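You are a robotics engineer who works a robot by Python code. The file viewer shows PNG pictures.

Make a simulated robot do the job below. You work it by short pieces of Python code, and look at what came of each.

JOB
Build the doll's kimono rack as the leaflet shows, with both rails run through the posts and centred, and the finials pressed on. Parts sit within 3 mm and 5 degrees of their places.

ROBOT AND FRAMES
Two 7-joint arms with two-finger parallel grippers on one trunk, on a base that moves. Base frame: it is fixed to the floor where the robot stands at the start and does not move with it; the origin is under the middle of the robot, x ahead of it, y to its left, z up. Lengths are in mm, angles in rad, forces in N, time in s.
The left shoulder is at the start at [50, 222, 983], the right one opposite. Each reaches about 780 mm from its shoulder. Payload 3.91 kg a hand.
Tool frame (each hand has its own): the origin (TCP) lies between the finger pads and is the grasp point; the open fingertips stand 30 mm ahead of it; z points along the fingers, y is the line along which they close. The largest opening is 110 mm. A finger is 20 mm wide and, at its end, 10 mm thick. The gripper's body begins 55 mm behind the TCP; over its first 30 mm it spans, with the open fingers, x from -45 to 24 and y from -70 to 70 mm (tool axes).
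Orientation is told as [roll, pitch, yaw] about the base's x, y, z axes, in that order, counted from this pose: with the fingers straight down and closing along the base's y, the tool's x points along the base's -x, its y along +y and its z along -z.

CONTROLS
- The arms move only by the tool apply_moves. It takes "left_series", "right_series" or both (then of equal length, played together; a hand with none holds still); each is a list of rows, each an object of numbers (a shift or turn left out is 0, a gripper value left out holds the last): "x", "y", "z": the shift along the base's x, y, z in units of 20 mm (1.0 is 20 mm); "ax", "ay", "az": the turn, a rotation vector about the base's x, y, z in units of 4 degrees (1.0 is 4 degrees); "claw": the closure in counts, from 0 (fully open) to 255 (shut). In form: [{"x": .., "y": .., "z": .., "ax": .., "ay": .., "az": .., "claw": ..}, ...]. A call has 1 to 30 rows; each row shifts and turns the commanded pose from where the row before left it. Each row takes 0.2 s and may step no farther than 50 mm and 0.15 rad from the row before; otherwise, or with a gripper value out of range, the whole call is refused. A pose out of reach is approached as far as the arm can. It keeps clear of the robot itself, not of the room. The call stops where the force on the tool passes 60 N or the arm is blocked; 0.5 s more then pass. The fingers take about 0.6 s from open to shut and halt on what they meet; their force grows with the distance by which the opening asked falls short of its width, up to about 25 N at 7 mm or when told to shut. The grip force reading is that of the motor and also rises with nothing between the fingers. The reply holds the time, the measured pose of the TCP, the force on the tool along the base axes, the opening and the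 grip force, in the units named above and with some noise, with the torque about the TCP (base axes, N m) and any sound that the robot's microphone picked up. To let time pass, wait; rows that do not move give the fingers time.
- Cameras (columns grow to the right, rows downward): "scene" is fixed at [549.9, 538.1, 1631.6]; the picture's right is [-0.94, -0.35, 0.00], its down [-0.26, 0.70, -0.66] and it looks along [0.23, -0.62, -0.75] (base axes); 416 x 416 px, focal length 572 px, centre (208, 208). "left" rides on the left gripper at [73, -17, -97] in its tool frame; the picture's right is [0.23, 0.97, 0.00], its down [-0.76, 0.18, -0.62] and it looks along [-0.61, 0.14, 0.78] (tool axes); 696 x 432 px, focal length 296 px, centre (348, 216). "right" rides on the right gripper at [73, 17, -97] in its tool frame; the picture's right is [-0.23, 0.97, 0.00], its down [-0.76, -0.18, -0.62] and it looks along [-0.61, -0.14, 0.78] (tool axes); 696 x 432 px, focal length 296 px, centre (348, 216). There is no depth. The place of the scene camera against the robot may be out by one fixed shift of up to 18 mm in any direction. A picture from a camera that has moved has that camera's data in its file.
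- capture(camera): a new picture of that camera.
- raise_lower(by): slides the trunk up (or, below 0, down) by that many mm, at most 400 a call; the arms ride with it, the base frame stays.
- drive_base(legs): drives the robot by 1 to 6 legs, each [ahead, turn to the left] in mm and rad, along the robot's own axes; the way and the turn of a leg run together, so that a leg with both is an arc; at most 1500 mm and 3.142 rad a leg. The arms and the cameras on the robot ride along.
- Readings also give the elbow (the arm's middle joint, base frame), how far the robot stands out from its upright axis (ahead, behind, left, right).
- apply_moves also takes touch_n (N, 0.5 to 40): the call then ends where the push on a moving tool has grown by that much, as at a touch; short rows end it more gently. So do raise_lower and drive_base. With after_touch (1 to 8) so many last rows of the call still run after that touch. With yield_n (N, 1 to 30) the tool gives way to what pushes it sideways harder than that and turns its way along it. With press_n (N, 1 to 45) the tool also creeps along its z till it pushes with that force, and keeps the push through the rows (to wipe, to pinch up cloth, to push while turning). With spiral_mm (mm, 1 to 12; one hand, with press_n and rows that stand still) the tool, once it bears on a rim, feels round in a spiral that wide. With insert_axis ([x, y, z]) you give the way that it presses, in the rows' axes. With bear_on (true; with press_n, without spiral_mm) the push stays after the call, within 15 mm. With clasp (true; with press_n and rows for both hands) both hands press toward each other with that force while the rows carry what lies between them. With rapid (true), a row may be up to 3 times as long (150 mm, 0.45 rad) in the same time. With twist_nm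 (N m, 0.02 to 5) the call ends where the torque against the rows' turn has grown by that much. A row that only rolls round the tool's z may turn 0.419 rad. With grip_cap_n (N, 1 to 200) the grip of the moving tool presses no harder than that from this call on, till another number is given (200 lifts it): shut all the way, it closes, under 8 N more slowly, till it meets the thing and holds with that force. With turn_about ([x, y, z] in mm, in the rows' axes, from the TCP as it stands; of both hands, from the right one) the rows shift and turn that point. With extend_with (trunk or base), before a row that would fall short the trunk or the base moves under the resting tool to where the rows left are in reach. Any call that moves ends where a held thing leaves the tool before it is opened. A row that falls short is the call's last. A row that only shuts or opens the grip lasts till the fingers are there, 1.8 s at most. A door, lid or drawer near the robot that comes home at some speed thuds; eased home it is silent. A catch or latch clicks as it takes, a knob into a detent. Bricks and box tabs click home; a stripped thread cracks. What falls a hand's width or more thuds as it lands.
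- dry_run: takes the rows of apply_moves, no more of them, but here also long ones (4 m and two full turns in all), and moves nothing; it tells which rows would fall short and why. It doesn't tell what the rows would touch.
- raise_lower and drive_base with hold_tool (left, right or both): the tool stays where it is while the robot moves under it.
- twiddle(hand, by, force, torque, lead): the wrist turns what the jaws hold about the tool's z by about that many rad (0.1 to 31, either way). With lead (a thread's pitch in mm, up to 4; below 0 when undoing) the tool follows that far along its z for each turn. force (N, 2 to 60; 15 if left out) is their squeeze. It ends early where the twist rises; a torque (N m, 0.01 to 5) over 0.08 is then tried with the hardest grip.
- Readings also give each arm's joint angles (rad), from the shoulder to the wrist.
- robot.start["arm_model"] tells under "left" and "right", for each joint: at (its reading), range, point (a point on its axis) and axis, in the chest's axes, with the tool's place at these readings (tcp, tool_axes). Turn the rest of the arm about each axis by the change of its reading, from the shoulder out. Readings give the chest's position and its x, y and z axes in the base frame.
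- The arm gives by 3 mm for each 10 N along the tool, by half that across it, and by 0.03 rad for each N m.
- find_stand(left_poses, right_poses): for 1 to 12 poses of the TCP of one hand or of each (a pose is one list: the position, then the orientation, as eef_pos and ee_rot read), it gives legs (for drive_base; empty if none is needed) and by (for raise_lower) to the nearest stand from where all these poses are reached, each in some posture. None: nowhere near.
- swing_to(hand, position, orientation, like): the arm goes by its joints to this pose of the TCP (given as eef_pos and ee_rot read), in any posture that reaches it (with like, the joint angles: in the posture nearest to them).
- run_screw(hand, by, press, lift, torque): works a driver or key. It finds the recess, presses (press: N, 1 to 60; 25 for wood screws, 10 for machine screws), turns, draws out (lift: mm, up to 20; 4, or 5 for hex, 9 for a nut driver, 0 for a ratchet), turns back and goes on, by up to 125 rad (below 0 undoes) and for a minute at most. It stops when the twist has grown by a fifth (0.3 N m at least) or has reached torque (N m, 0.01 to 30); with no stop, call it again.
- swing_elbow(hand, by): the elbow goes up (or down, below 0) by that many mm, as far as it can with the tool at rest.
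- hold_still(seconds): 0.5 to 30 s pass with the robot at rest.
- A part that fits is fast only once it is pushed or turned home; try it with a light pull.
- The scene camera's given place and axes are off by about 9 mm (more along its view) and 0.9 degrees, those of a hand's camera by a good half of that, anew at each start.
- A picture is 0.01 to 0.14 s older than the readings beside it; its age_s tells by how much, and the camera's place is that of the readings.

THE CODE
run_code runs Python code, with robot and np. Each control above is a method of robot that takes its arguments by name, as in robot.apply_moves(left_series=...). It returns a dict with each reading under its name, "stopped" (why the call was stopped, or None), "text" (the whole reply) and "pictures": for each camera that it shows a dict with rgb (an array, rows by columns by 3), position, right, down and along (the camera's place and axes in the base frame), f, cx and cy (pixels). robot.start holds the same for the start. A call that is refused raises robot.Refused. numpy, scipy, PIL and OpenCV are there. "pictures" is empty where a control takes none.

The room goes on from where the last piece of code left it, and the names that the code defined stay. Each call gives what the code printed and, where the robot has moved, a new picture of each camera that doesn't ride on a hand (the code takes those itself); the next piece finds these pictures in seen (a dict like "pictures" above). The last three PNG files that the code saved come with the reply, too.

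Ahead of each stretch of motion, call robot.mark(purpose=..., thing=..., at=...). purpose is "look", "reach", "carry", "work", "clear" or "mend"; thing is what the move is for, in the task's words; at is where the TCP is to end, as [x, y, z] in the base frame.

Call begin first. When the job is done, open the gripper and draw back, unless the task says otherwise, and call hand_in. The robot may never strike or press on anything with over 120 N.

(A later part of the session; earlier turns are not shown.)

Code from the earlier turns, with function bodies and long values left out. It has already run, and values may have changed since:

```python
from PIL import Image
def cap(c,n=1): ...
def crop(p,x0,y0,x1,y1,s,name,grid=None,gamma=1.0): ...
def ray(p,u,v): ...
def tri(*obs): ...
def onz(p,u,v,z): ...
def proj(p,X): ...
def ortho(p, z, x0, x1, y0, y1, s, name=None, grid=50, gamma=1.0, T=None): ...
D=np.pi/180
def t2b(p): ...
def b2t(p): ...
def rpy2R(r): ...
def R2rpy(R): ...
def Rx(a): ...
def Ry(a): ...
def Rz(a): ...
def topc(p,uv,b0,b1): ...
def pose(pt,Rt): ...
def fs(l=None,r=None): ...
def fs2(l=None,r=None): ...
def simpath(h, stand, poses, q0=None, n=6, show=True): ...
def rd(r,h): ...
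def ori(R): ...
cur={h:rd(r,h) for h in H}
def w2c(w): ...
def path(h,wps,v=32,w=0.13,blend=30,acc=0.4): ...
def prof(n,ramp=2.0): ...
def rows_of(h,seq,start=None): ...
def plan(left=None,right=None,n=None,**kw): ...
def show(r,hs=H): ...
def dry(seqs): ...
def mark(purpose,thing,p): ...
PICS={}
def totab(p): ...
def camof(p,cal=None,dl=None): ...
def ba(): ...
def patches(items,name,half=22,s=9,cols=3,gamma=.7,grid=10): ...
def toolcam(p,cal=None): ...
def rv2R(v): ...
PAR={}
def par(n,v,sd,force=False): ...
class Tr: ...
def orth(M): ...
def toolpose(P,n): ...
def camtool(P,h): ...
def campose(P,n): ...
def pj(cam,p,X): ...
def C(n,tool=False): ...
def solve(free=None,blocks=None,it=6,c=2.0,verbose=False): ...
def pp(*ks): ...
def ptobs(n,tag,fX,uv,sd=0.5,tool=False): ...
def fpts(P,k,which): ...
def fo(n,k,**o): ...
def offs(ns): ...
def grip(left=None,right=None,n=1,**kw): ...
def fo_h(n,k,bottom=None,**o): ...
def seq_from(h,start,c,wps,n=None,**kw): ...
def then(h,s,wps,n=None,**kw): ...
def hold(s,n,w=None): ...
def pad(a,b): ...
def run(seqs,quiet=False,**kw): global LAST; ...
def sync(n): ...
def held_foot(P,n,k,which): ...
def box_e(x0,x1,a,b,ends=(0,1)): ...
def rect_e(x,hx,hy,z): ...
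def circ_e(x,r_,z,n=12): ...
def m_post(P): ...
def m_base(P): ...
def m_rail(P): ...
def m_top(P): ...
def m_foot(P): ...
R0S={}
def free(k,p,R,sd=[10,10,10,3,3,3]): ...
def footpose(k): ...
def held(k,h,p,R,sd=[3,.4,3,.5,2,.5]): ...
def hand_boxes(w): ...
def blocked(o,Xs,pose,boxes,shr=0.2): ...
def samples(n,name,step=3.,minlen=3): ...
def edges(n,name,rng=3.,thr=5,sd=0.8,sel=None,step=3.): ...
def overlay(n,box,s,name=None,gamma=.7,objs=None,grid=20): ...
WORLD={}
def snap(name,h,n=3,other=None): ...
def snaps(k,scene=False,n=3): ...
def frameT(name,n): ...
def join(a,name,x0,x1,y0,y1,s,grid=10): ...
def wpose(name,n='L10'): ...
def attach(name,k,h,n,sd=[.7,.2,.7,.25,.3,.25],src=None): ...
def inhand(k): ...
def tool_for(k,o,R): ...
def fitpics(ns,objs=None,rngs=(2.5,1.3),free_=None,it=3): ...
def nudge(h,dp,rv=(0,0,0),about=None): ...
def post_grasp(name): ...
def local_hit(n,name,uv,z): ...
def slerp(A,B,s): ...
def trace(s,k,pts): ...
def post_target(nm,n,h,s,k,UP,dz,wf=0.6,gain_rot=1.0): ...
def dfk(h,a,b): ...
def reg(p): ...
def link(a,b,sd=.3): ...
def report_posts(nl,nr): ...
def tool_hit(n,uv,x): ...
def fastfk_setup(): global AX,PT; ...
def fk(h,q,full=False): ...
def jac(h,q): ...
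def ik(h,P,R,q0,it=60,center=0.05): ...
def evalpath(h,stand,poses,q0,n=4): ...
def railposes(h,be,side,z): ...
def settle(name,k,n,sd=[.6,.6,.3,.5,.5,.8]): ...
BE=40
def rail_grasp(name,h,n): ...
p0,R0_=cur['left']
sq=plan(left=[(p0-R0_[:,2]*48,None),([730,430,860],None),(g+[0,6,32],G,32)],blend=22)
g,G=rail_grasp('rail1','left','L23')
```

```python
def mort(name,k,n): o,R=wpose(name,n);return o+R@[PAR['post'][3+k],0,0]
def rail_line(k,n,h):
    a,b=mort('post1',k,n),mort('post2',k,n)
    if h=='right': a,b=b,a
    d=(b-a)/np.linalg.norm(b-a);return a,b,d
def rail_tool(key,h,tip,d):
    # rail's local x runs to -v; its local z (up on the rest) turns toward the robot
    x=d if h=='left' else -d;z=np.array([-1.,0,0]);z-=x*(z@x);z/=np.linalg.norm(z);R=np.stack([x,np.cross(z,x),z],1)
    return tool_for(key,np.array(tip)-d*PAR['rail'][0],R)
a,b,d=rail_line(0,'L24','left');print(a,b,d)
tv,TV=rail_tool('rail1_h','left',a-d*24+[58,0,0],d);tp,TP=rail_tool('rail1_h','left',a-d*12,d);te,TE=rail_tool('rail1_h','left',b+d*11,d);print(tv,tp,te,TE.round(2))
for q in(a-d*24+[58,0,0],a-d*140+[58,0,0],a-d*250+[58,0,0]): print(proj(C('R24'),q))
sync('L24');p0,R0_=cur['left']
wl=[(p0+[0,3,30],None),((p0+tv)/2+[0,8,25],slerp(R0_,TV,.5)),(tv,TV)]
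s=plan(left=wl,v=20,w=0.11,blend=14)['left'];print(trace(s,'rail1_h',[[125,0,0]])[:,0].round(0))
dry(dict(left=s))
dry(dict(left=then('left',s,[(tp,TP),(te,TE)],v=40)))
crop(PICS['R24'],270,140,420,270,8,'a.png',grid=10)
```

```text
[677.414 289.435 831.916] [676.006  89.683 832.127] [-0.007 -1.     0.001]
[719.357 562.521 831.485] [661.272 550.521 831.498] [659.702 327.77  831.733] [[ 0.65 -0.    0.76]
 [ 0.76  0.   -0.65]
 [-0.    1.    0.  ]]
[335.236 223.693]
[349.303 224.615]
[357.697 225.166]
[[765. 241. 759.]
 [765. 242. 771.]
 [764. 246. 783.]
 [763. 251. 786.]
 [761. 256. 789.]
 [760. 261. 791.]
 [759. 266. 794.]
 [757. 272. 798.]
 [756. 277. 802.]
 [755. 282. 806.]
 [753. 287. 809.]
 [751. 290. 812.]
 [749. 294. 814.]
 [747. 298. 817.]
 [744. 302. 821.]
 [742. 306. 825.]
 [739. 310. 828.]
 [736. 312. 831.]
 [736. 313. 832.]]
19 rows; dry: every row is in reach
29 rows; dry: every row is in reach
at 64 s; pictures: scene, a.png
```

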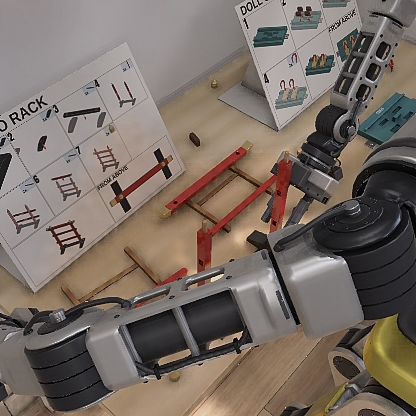

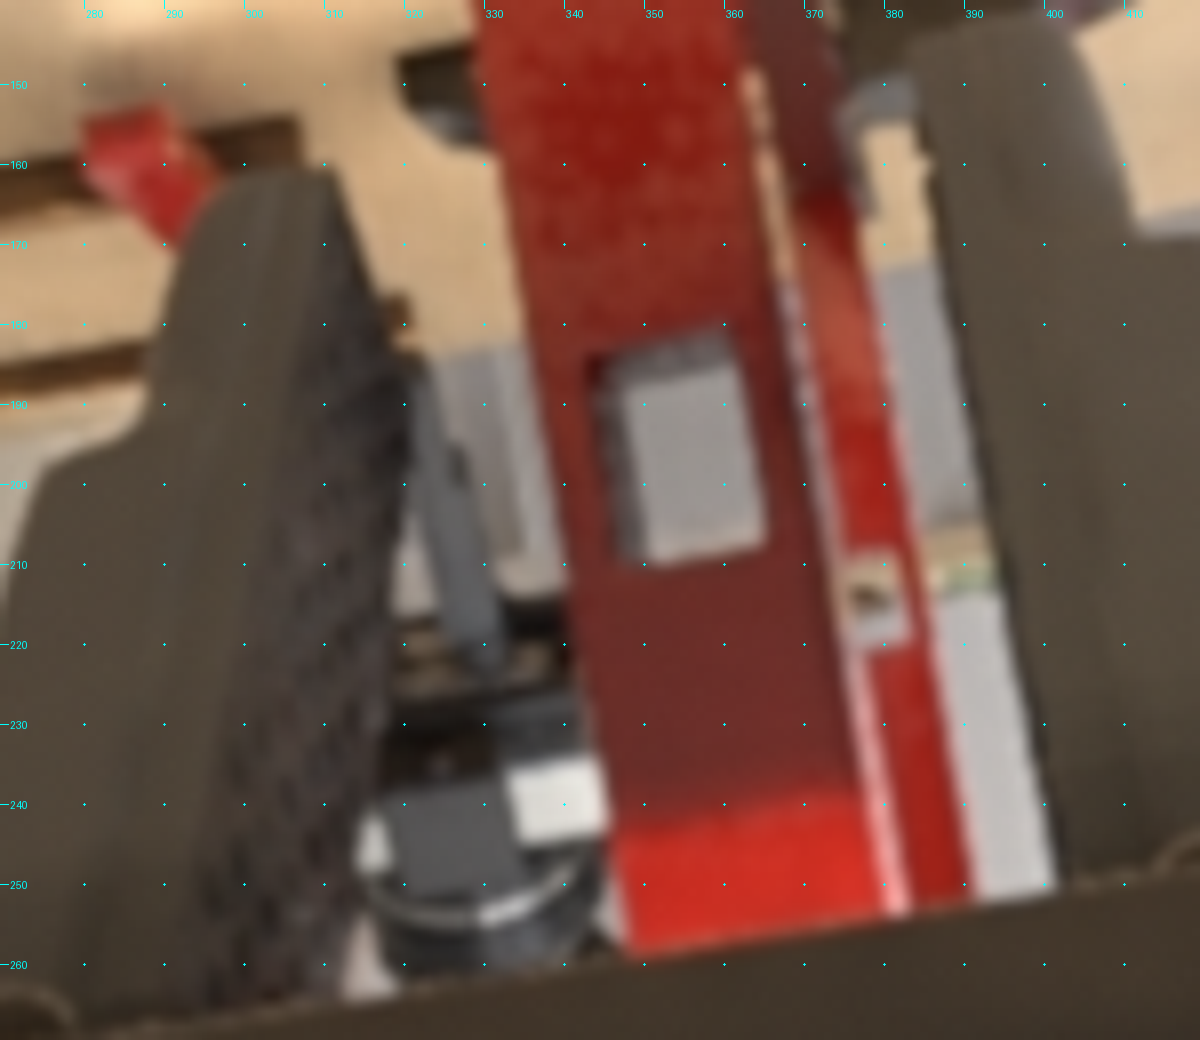

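```python
tv,TV=rail_tool('rail1_h','left',a-d*20+[70,0,0],d)
wl=[(p0+[0,3,30],None),((p0+tv)/2+[0,8,25],slerp(R0_,TV,.5)),(tv,TV)]
mark('carry','the first rail',tv)
r=run(plan(left=wl,v=20,w=0.11,blend=14))
snaps(25,scene=True);link('R24','R25',.1);link('R23','R24',.1);link('R22','R23',.1)
overlay('R25',(290,170,410,260),10,'a.png',objs=['rail1','post1']);overlay('L25',(150,100,520,300),3.7,'b.png');overlay('S25',(100,200,260,330),7,'c.png',objs=['rail1','post1']);
```

```text
t 68.2 stopped: None
 l p [731.4 558.5 831.3] dp [ 0.  -0.1 -0.2] dR [-0.11 -0.19  0.04] F [-0.7  0.4 -0.1] M [ 0.05  0.02 -0.02] w 11.1 f 25.1 q [ 0.23  1.18 -1.29  1.05  0.67  1.32 -1.14] el [ 461.  620. 1084.]
 chest z 1209.2 ["left joints allow a turn about the tool's z of: [1.92, -4.189]"]
at 68 s; pictures: scene, a.png, b.png, c.png
```

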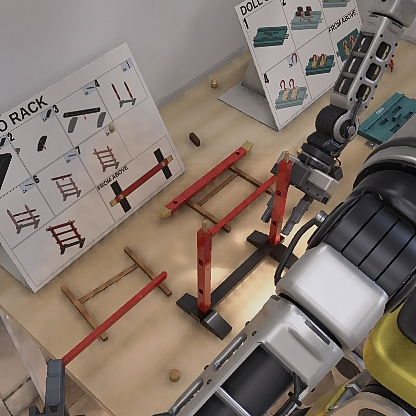

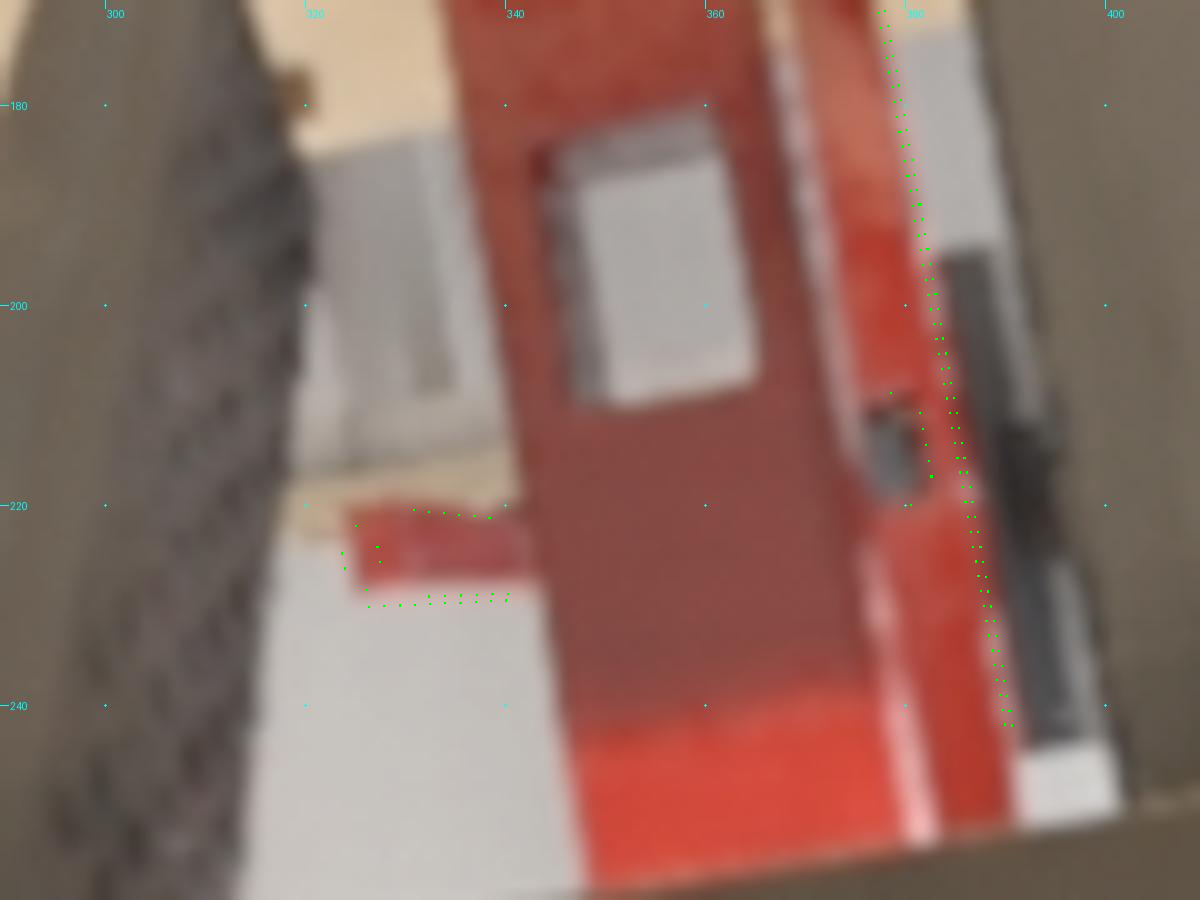

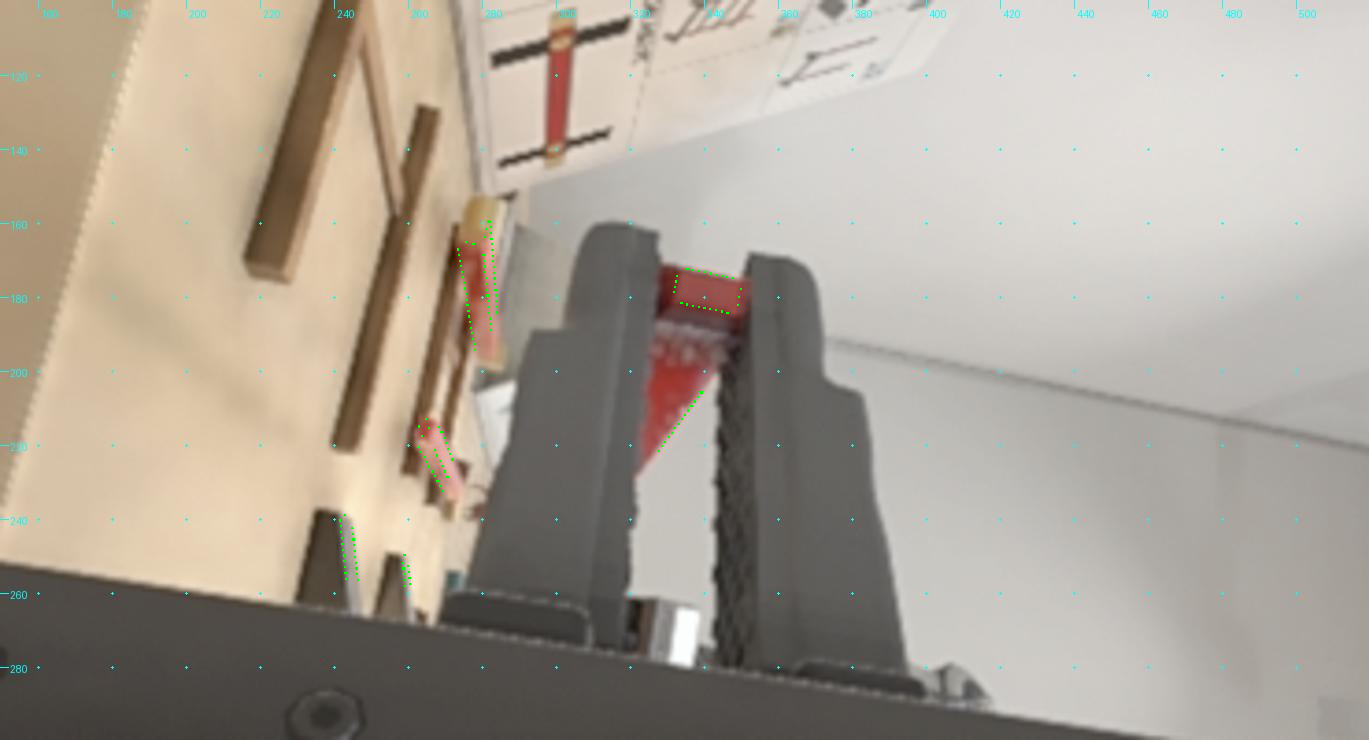

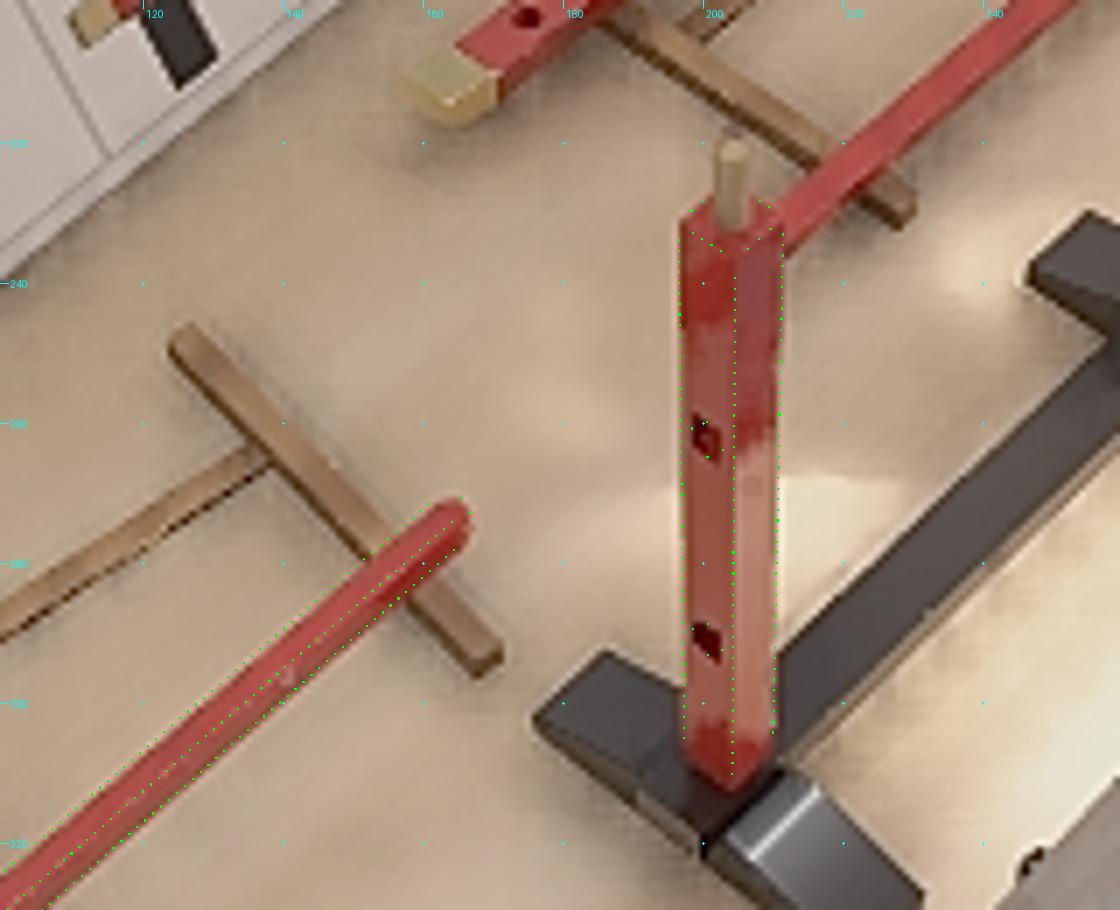

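```python
def rehold(name,k,h,kold,sd,grip_pt):
    # new in-hand pose that may turn about the grip point
    q,Rq=inhand(kold);g_=q+Rq@np.array(grip_pt,float);par(k,np.zeros(6),sd,force=True)
    def loc(P):
        Q=rv2R(P[k][3:]);return g_+P[k][:3]+Q@(q-g_),Q@Rq
    def f(P,n):
        m=n if PICS[n]['h']==h else PICS[n]['with'][h]
        o,Rt=toolpose(P,m);a_,b_=loc(P);return o+Rt@a_,Rt@b_
    LOC[k]=loc;WORLD[name]=(WORLD[name][0],f)
LOC={}
def inhand(k): return LOC[k](PAR) if k in LOC else (PAR[k][:3].copy(),rv2R(PAR[k][3:])@R0S[k])
rehold('rail1','rail1_h2','left','rail1_h',[.5,.2,.5,.5,.5,.5],[-111,0,0])
for n in('L25','R25','S25'): PICS[n]['world']=dict(WORLD)
for rng in(2,1.5,1.2):
    for nm in('post1','post2','base','footA','footB','rail1'): edges('R25',nm,rng=rng,step=2 if nm=='rail1' else 3)
    for nm in('post1','post2','base','footA','footB','rail1','top'): edges('S25',nm,rng=min(rng,1.2))
    for nm in('rail1','top','rail2','footA','footB'): edges('L25',nm,rng=rng)
    solve(it=3)
pp('rail1_h2','d_L25','d_R25','post1_s','post2_s','c_scene')
def rail_state(name,n,k,h):
    o,R=wpose(name,n);a,b,d=rail_line(k,n,h);e=R[:,0]*(1 if h=='left' else -1);tip=o+e*PAR['rail'][0];end=o-e*PAR['rail'][0]
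    f=lambda x:np.array([(x-a)@d,*(x-a-d*((x-a)@d))[[0,2]]])
    print('tip (along,u,z)',f(tip).round(2),'end',f(end).round(2),'roll',(np.arcsin(R[2,2])/D).round(2));return tip,end
rail_state('rail1','L25',0,'left')
overlay('R25',(310,200,400,250),14,'a.png',objs=['rail1','post1']);overlay('S25',(60,250,220,370),7,'c.png',objs=['rail1','post1']);
```

```text
rail1_h2 [ 0.07 -0.   -0.1   0.28 -0.16  0.28] +- [0.27 0.13 0.39 0.39 0.16 0.33]
d_L25 [ 0.06  0.13 -0.23 -0.    0.    0.02] +- [0.43 0.6  0.36 0.05 0.06 0.05]
d_R25 [-0.05 -0.39  0.33  0.01  0.02 -0.01] +- [0.15 0.22 0.14 0.05 0.05 0.04]
post1_s [677.35 289.48 772.15   0.14   0.1    1.06] +- [0.16 0.36 0.16 0.19 0.11 0.38]
post2_s [675.9   89.61 772.3    0.     0.02   0.76] +- [0.15 0.28 0.14 0.19 0.08 0.35]
c_scene [ 10.01 -11.74   0.24  -0.67   0.12  -0.36] +- [1.03 1.24 1.38 0.07 0.06 0.05]
tip (along,u,z) [-19.92  68.88  -1.77] end [-269.16   69.24   -0.76] roll -0.13
at 68 s; pictures: a.png, c.png
```

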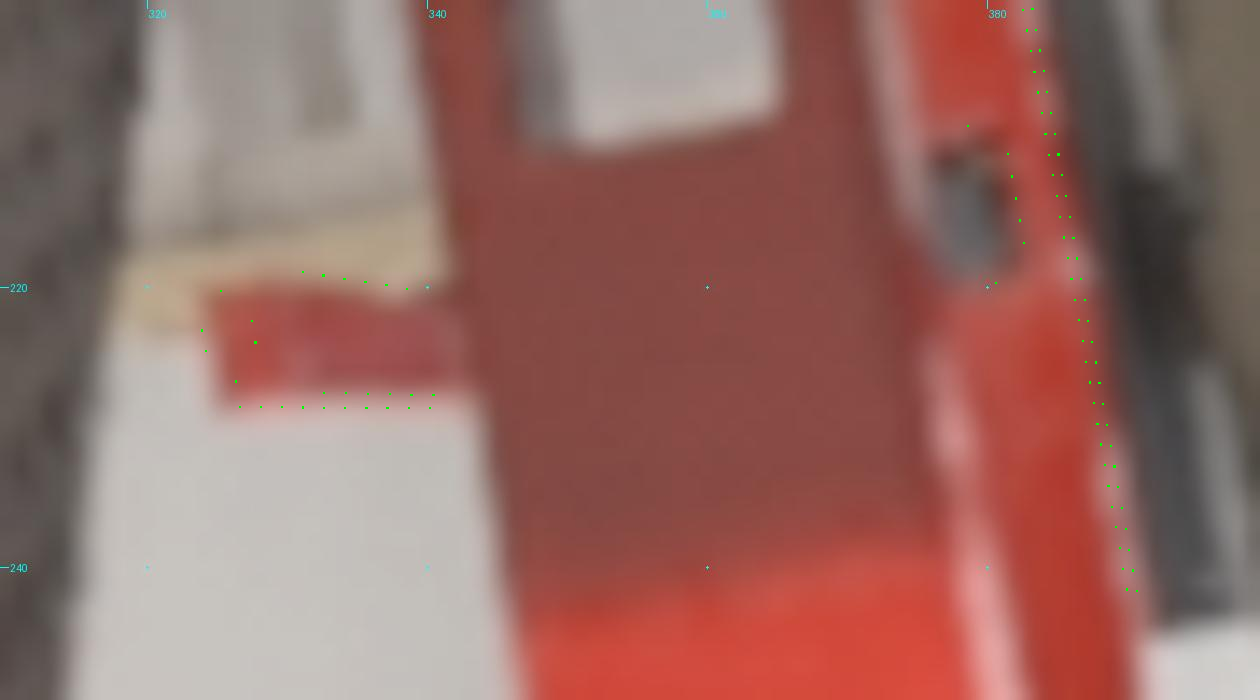

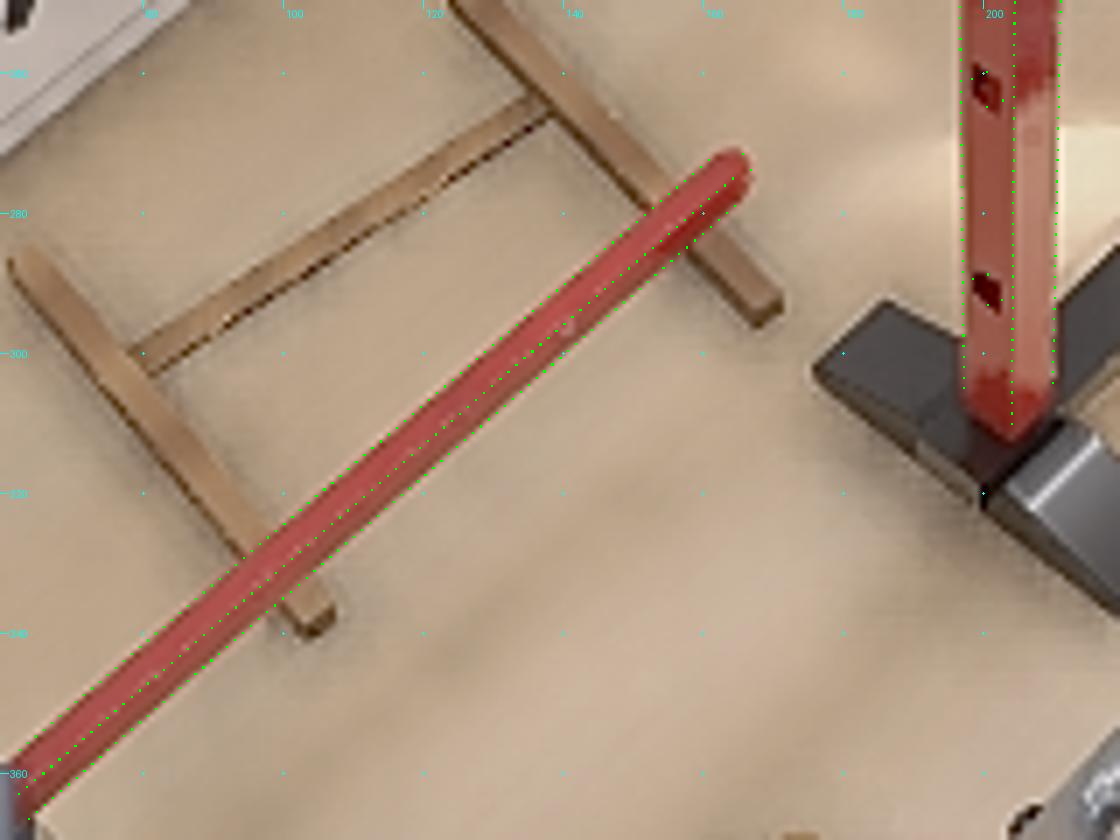

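```python
a,b,d=rail_line(0,'L25','left');sync('L25')
tp,TP=rail_tool('rail1_h2','left',a-d*12,d)
mark('carry','the first rail',tp)
r=run(plan(left=[(tp-d*7+[8,0,0],TP),(tp,TP)],v=18,blend=7))
snaps(26,scene=True);link('R25','R26',.1);link('L25','L26')
for rng in(1.5,1.2):
    for nm in('post1','post2','base','footA','footB'): edges('R26',nm,rng=rng)
    for nm in('post1','post2','base','footA','footB','rail1','top'): edges('S26',nm,rng=min(rng,1.2))
    for nm in('rail1','top','rail2','footA','footB','post1','base'): edges('L26',nm,rng=rng)
    solve(it=3)
pp('rail1_h2','d_L26');rail_state('rail1','L26',0,'left')
ims=[]
for n in('R25','R26'): crop(PICS[n],365,195,400,235,16,'_t.jpg',gamma=.8,grid=10);ims.append(np.array(Image.open('_t.jpg')))
Image.fromarray(np.hstack(ims)).save('a.png');overlay('L26',(150,100,520,300),3.7,'b.png');overlay('S26',(150,260,230,330),14,'c.png',objs=['rail1','post1']);
```

```text
t 69.9 stopped: None
 l p [662.2 549.6 831.4] dp [ 1.  -0.9 -0.1] dR [ 0.26  0.   -0.14] F [-0.2 -0.3 -1. ] M [0.02 0.02 0.03] w 11.1 f 25.1 q [ 0.05  1.28 -1.3   1.21  0.75  1.4  -1.31] el [ 433.  634. 1105.]
 chest z 1209.2 ["left joints allow a turn about the tool's z of: [1.745, -4.363]"]
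rail1_h2 [-0.    0.04  0.02  0.24 -0.18  0.28] +- [0.24 0.11 0.36 0.38 0.12 0.32]
d_L26 [-0.19  0.13  0.44 -0.02  0.02 -0.02] +- [0.31 0.51 0.29 0.04 0.05 0.05]
tip (along,u,z) [-11.79  -0.15  -0.42] end [-261.02    0.18    0.48] roll -0.03
at 70 s; pictures: scene, a.png, b.png, c.png
```

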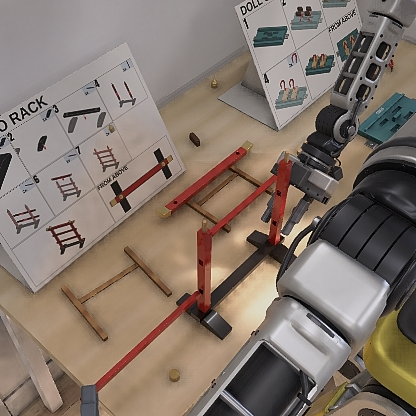

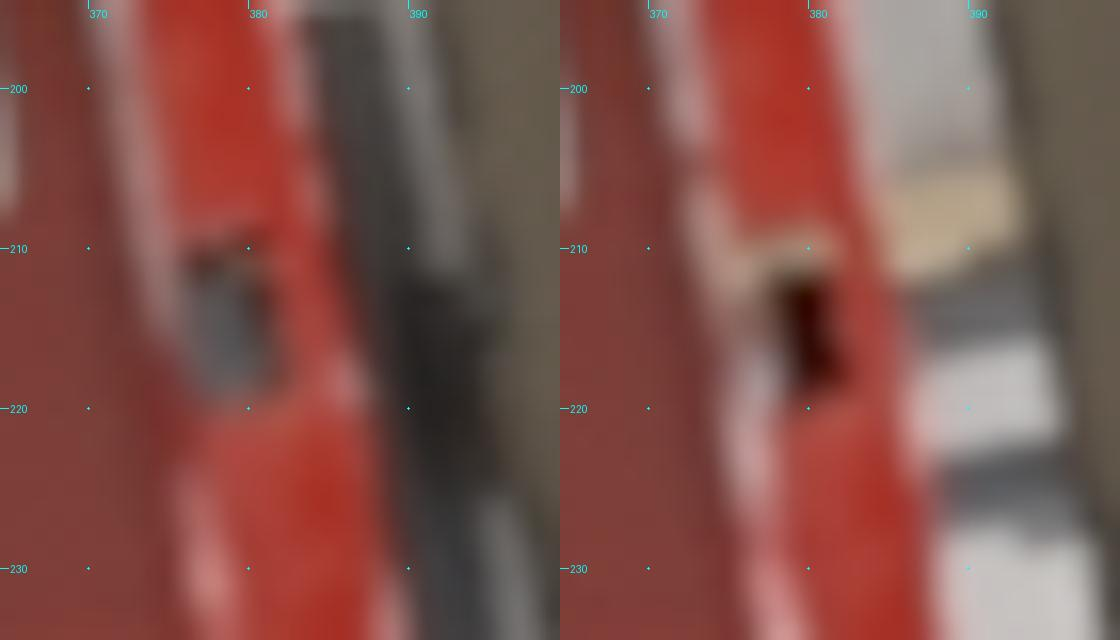

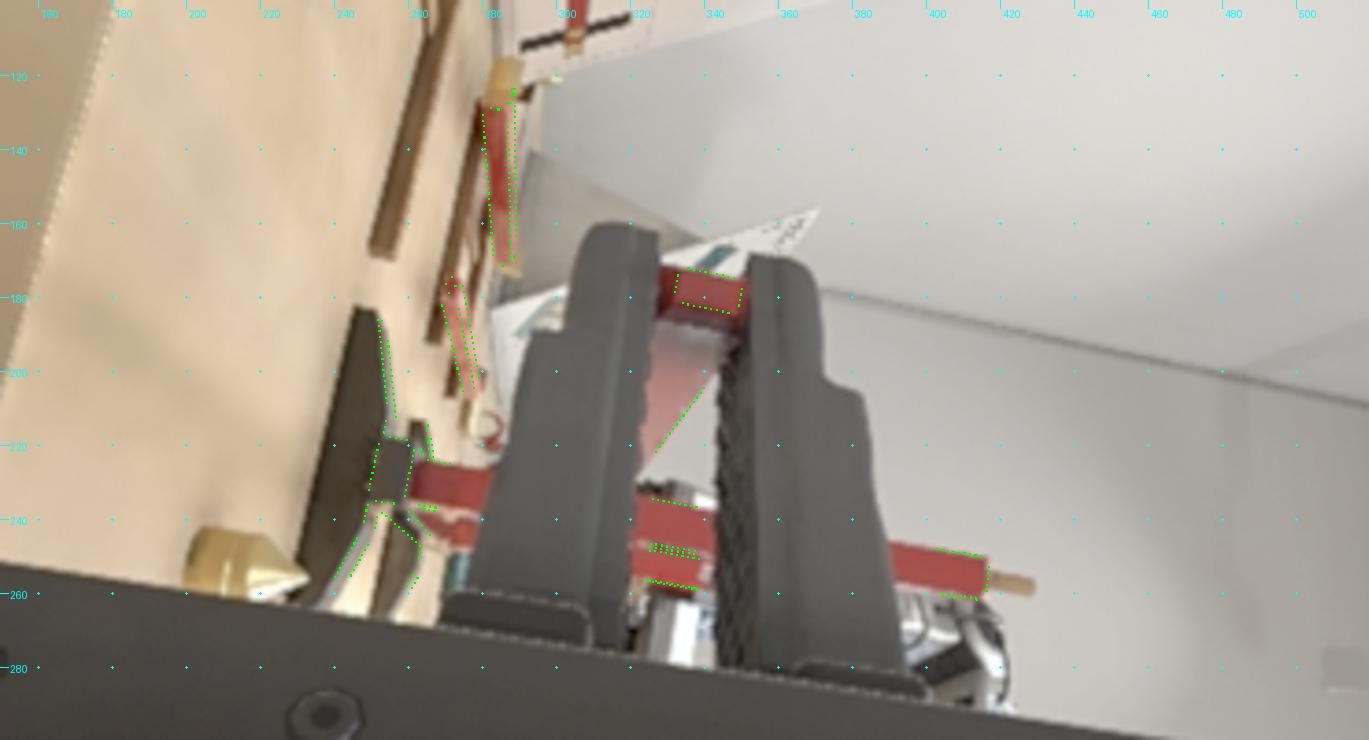

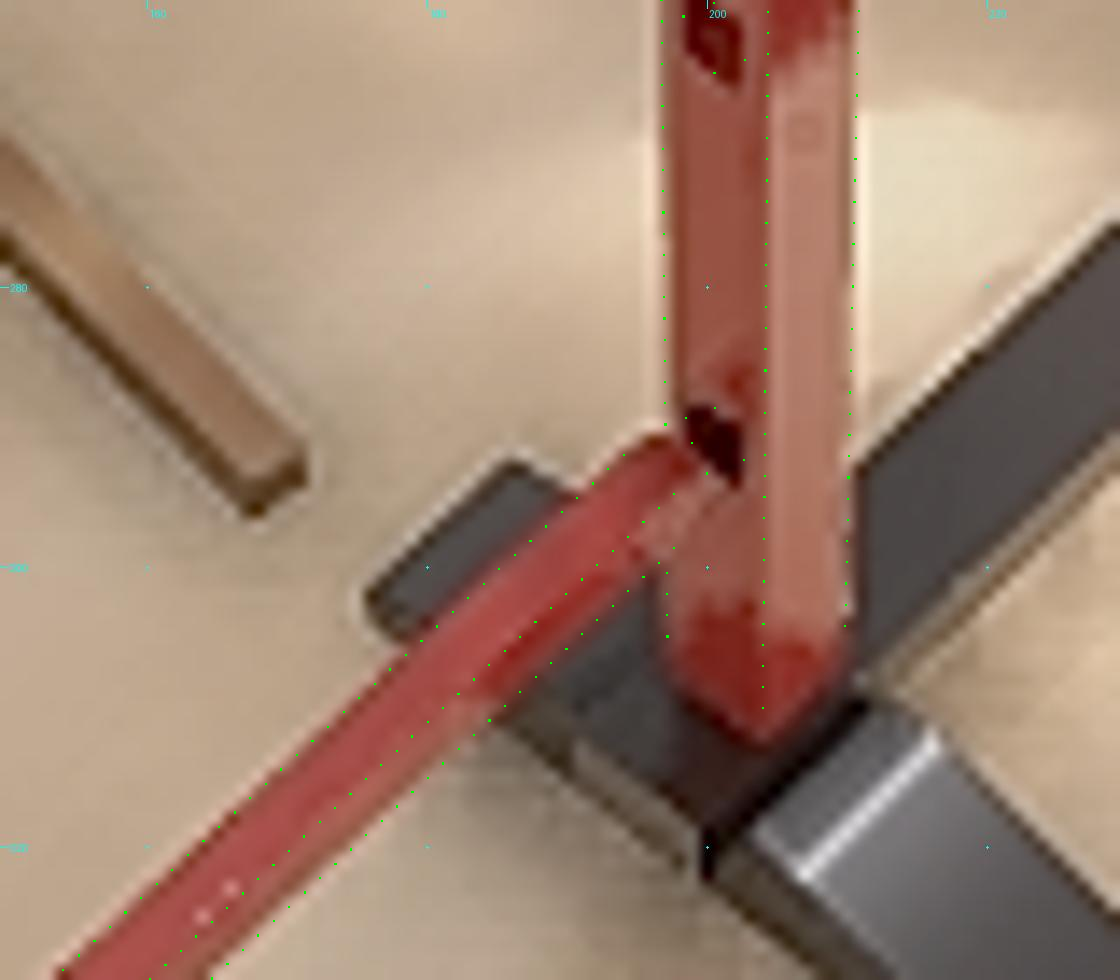

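```python
mark('work','the first rail',te)
r=grip(right=0)
a,b,d=rail_line(0,'L26','left');sync('L26')
t0_,T0_=rail_tool('rail1_h2','left',a-d*9.5,d);t1_,T1_=rail_tool('rail1_h2','left',a+d*30,d)
s=plan(left=[(t0_,T0_)],n=2)['left'];s=then('left',s,[(t1_,T1_)],v=4.5)
r=run(dict(left=s),touch_n=2.5)
snaps(27,scene=True)
overlay('S27',(150,210,300,330),8,'c.png',objs=['rail1','post1','post2','base','footA']);overlay('L27',(150,100,520,300),3.7,'b.png');overlay('R27',(300,150,410,250),8,'a.png');
```

```text
t 70.5 stopped: None
 r p [676.9  73.7 836.1] dp [0.4 0.3 0.6] dR [-0.    0.03 -0.12] F [ 0.6  0.6 -0.2] M [-0.    0.01 -0.02] w 15.7 f 25.2 q [ 1.55  0.6  -2.54  1.99 -1.52 -0.13  2.6 ] el [ 676. -249. 1187.]
 chest z 1209.2 ["right joints allow a turn about the tool's z of: [4.887, -6.283]"]
t 73.2 stopped: stopped in row 11 (left hand): the force on the tool changed by as much as was asked; the commanded pose now lies on the row's line, as far along as the tool got
 l p [661.5 524.9 830.6] dp [ 0.5  9.  -0.8] dR [-0.33  0.   -0.09] F [ 0.5  1.  -0.5] M [ 0.16 -0.03  0.03] w 11.0 f 24.8 q [ 0.03  1.28 -1.29  1.3   0.77  1.34 -1.37] el [ 433.  631. 1103.]
 chest z 1209.2 ["left joints allow a turn about the tool's z of: [1.745, -4.363]", "stopped in row 11 (left hand): the force on the tool changed by as much as was asked; the commanded pose now lies on the row's line, as far along as the tool got"]
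at 73 s; pictures: scene, c.png, b.png, a.png
```

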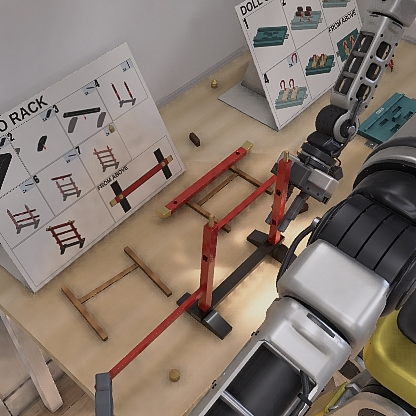

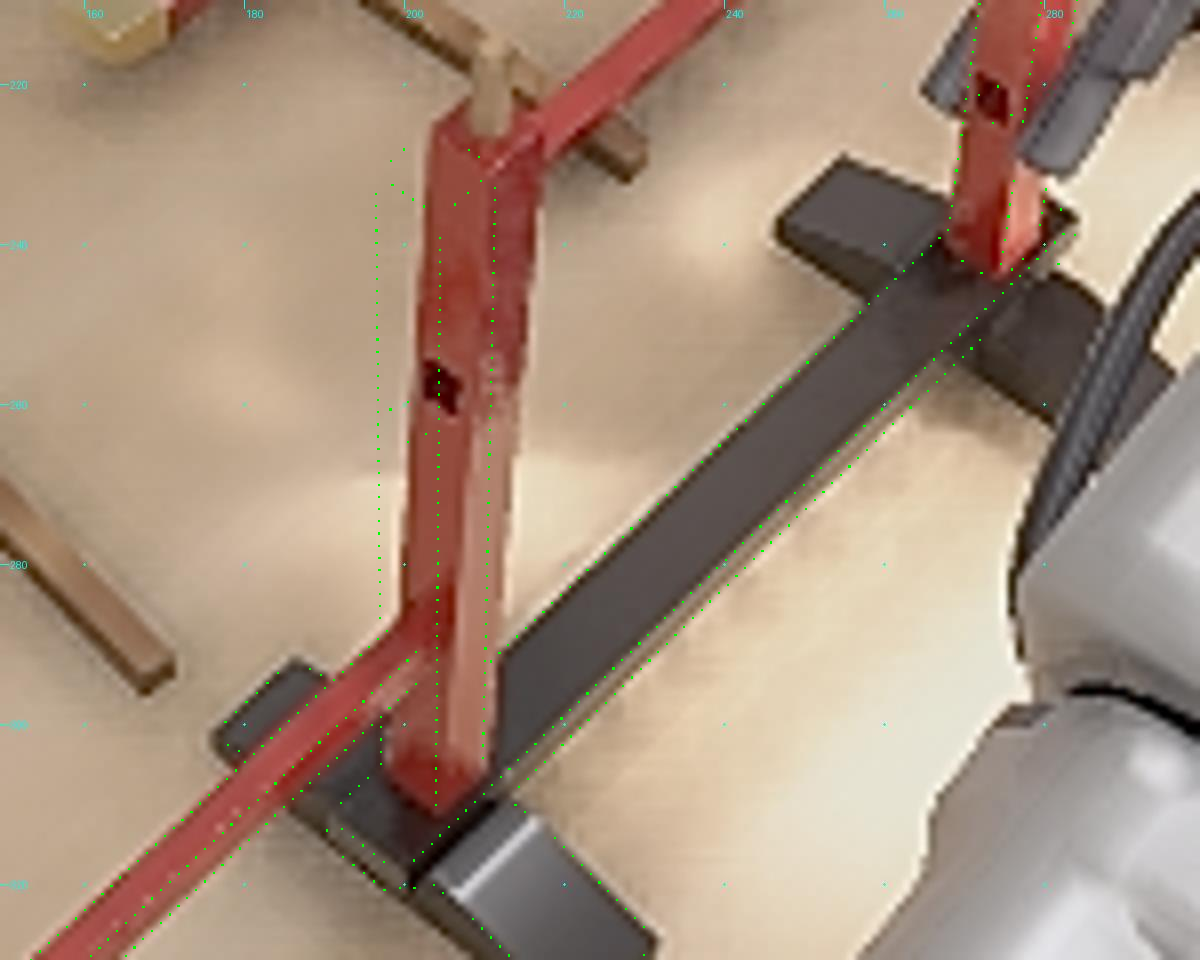

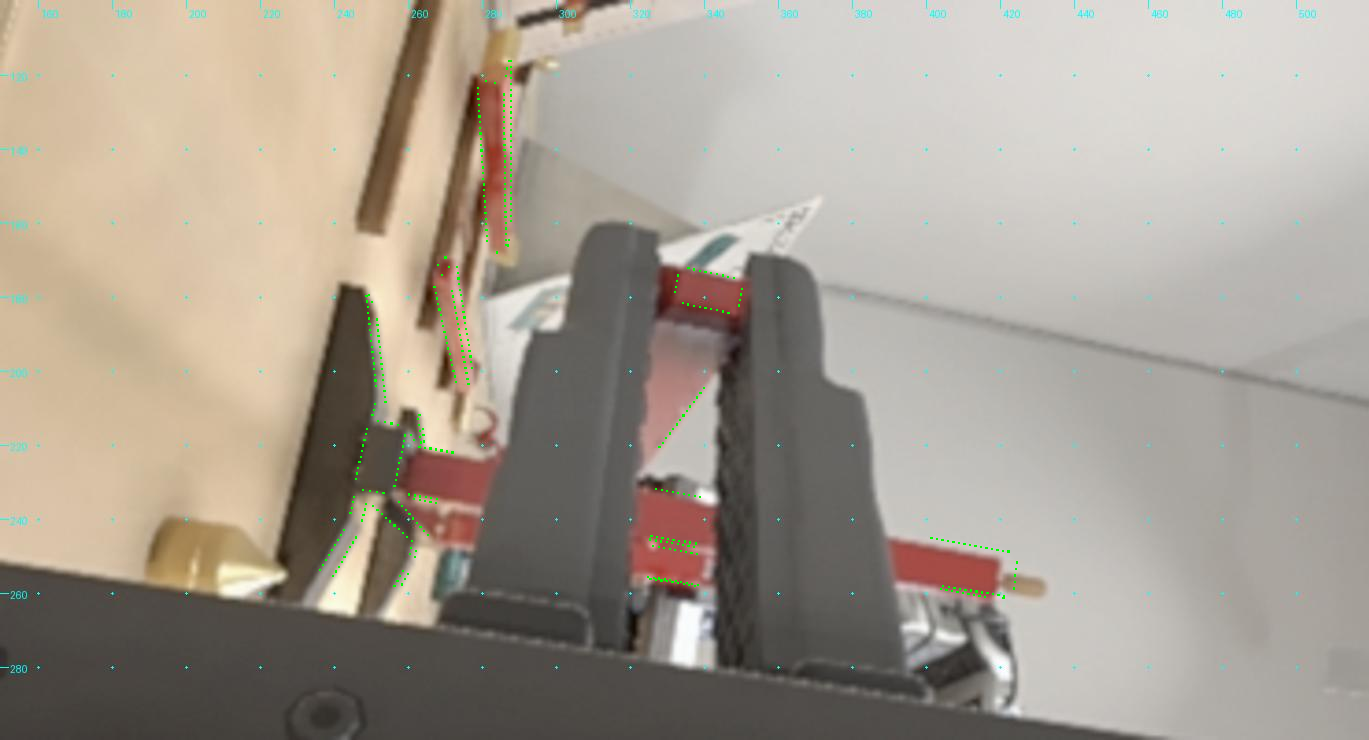

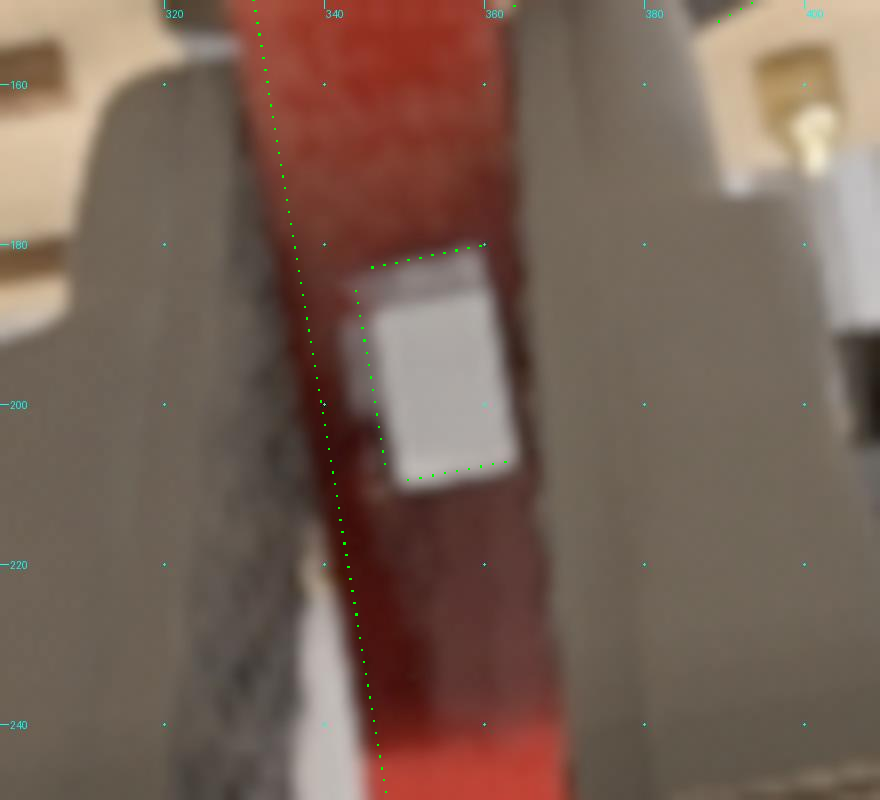

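```python
link('L26','L27');link('R26','R27',.15)
def renew(name,k,n,sd,pics,init=None):
    m,f=WORLD[name];o,R=f(PAR,n);WORLD[name]=(m,free(k,o,R,sd))
    if init is not None: PAR[k][:]+=init
    for q in pics: PICS[q]['world'][name]=WORLD[name]
P27=('L27','R27','S27')
renew('post1','post1_t','L26',[1,1,1,4,2,1],P27,[0,0,0.4,3,-0.4,0])
renew('post2','post2_t','R26',[.7,.5,.3,.4,.5,.8],P27)
renew('footA','footA_t','L26',[1,1.5,1,3,.5,.7],P27)
renew('base','base_t','L26',[.7,.7,.7,.4,.5,.3],P27)
rehold('rail1','rail1_h3','left','rail1_h2',[.2,.1,.2,.6,.4,.6],[-111,0,0])
for q in P27: PICS[q]['world']['rail1']=WORLD['rail1']
for rng in(3,2,1.3,1.2):
    for nm in('post2','base','footA','footB'): edges('R27',nm,rng=min(2,rng))
    for nm in('post1','post2','base','footA','rail1','top'): edges('S27',nm,rng=min(rng,1.2 if nm!='post1' else 2))
    for nm in('rail1','top','rail2','footA','footB','post1','base'): edges('L27',nm,rng=min(2,rng))
    solve(it=3)
pp('post1_s','post1_t','post2_s','post2_t','footA3','footA_t','base4','base_t','rail1_h3');rail_state('rail1','L27',0,'left')
a_=overlay('S27',(170,210,240,340),7,objs=['rail1','post1','base','footA']);crop(PICS['S26'],170,210,240,340,7,'_u.jpg',gamma=.7);crop(PICS['S27'],170,210,240,340,7,'_v.jpg',gamma=.7)
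Image.fromarray(np.hstack([a_,Image.open('_u.jpg'),Image.open('_v.jpg')])).save('a.png')
ims=[]
for n in('R26','R27'): crop(PICS[n],300,110,430,180,10,'_t.jpg',gamma=.7,grid=10);ims.append(np.array(Image.open('_t.jpg')))
Image.fromarray(np.vstack(ims)).save('b.png');overlay('L27',(215,165,300,270),11,'c.png',gamma=.6);
```

```text
post1_s [677.39 289.54 772.08   0.2    0.09   0.88] +- [0.15 0.34 0.15 0.17 0.09 0.37]
post1_t [677.85 288.47 772.3    3.67  -0.23   0.17] +- [0.42 0.67 0.45 0.28 0.16 0.87]
post2_s [675.95  89.66 772.22   0.05  -0.     0.82] +- [0.14 0.25 0.13 0.16 0.07 0.32]
post2_t [675.45  89.57 772.48   0.05   0.35  -1.66] +- [0.21 0.42 0.17 0.24 0.16 0.57]
footA3 [677.64 289.58  -0.07] +- [0.13 0.18 0.11]
footA_t [677.65 289.02 759.89   0.04  -0.05  -0.05] +- [0.56 0.5  0.25 0.68 0.33 0.56]
base4 [677.21 189.77 765.67  -0.05  -0.03  -0.1 ] +- [0.11 0.17 0.1  0.04 0.05 0.03]
base_t [677.13 189.08 765.86  -0.15  -0.3   -0.02] +- [0.19 0.4  0.21 0.12 0.42 0.09]
rail1_h3 [-0.02  0.   -0.02 -0.07 -0.08  0.02] +- [0.14 0.09 0.18 0.48 0.17 0.41]
tip (along,u,z) [ 9.37 -0.53  0.35] end [-239.88   -0.23   -0.76] roll -0.04
at 73 s; pictures: a.png, b.png, c.png
```

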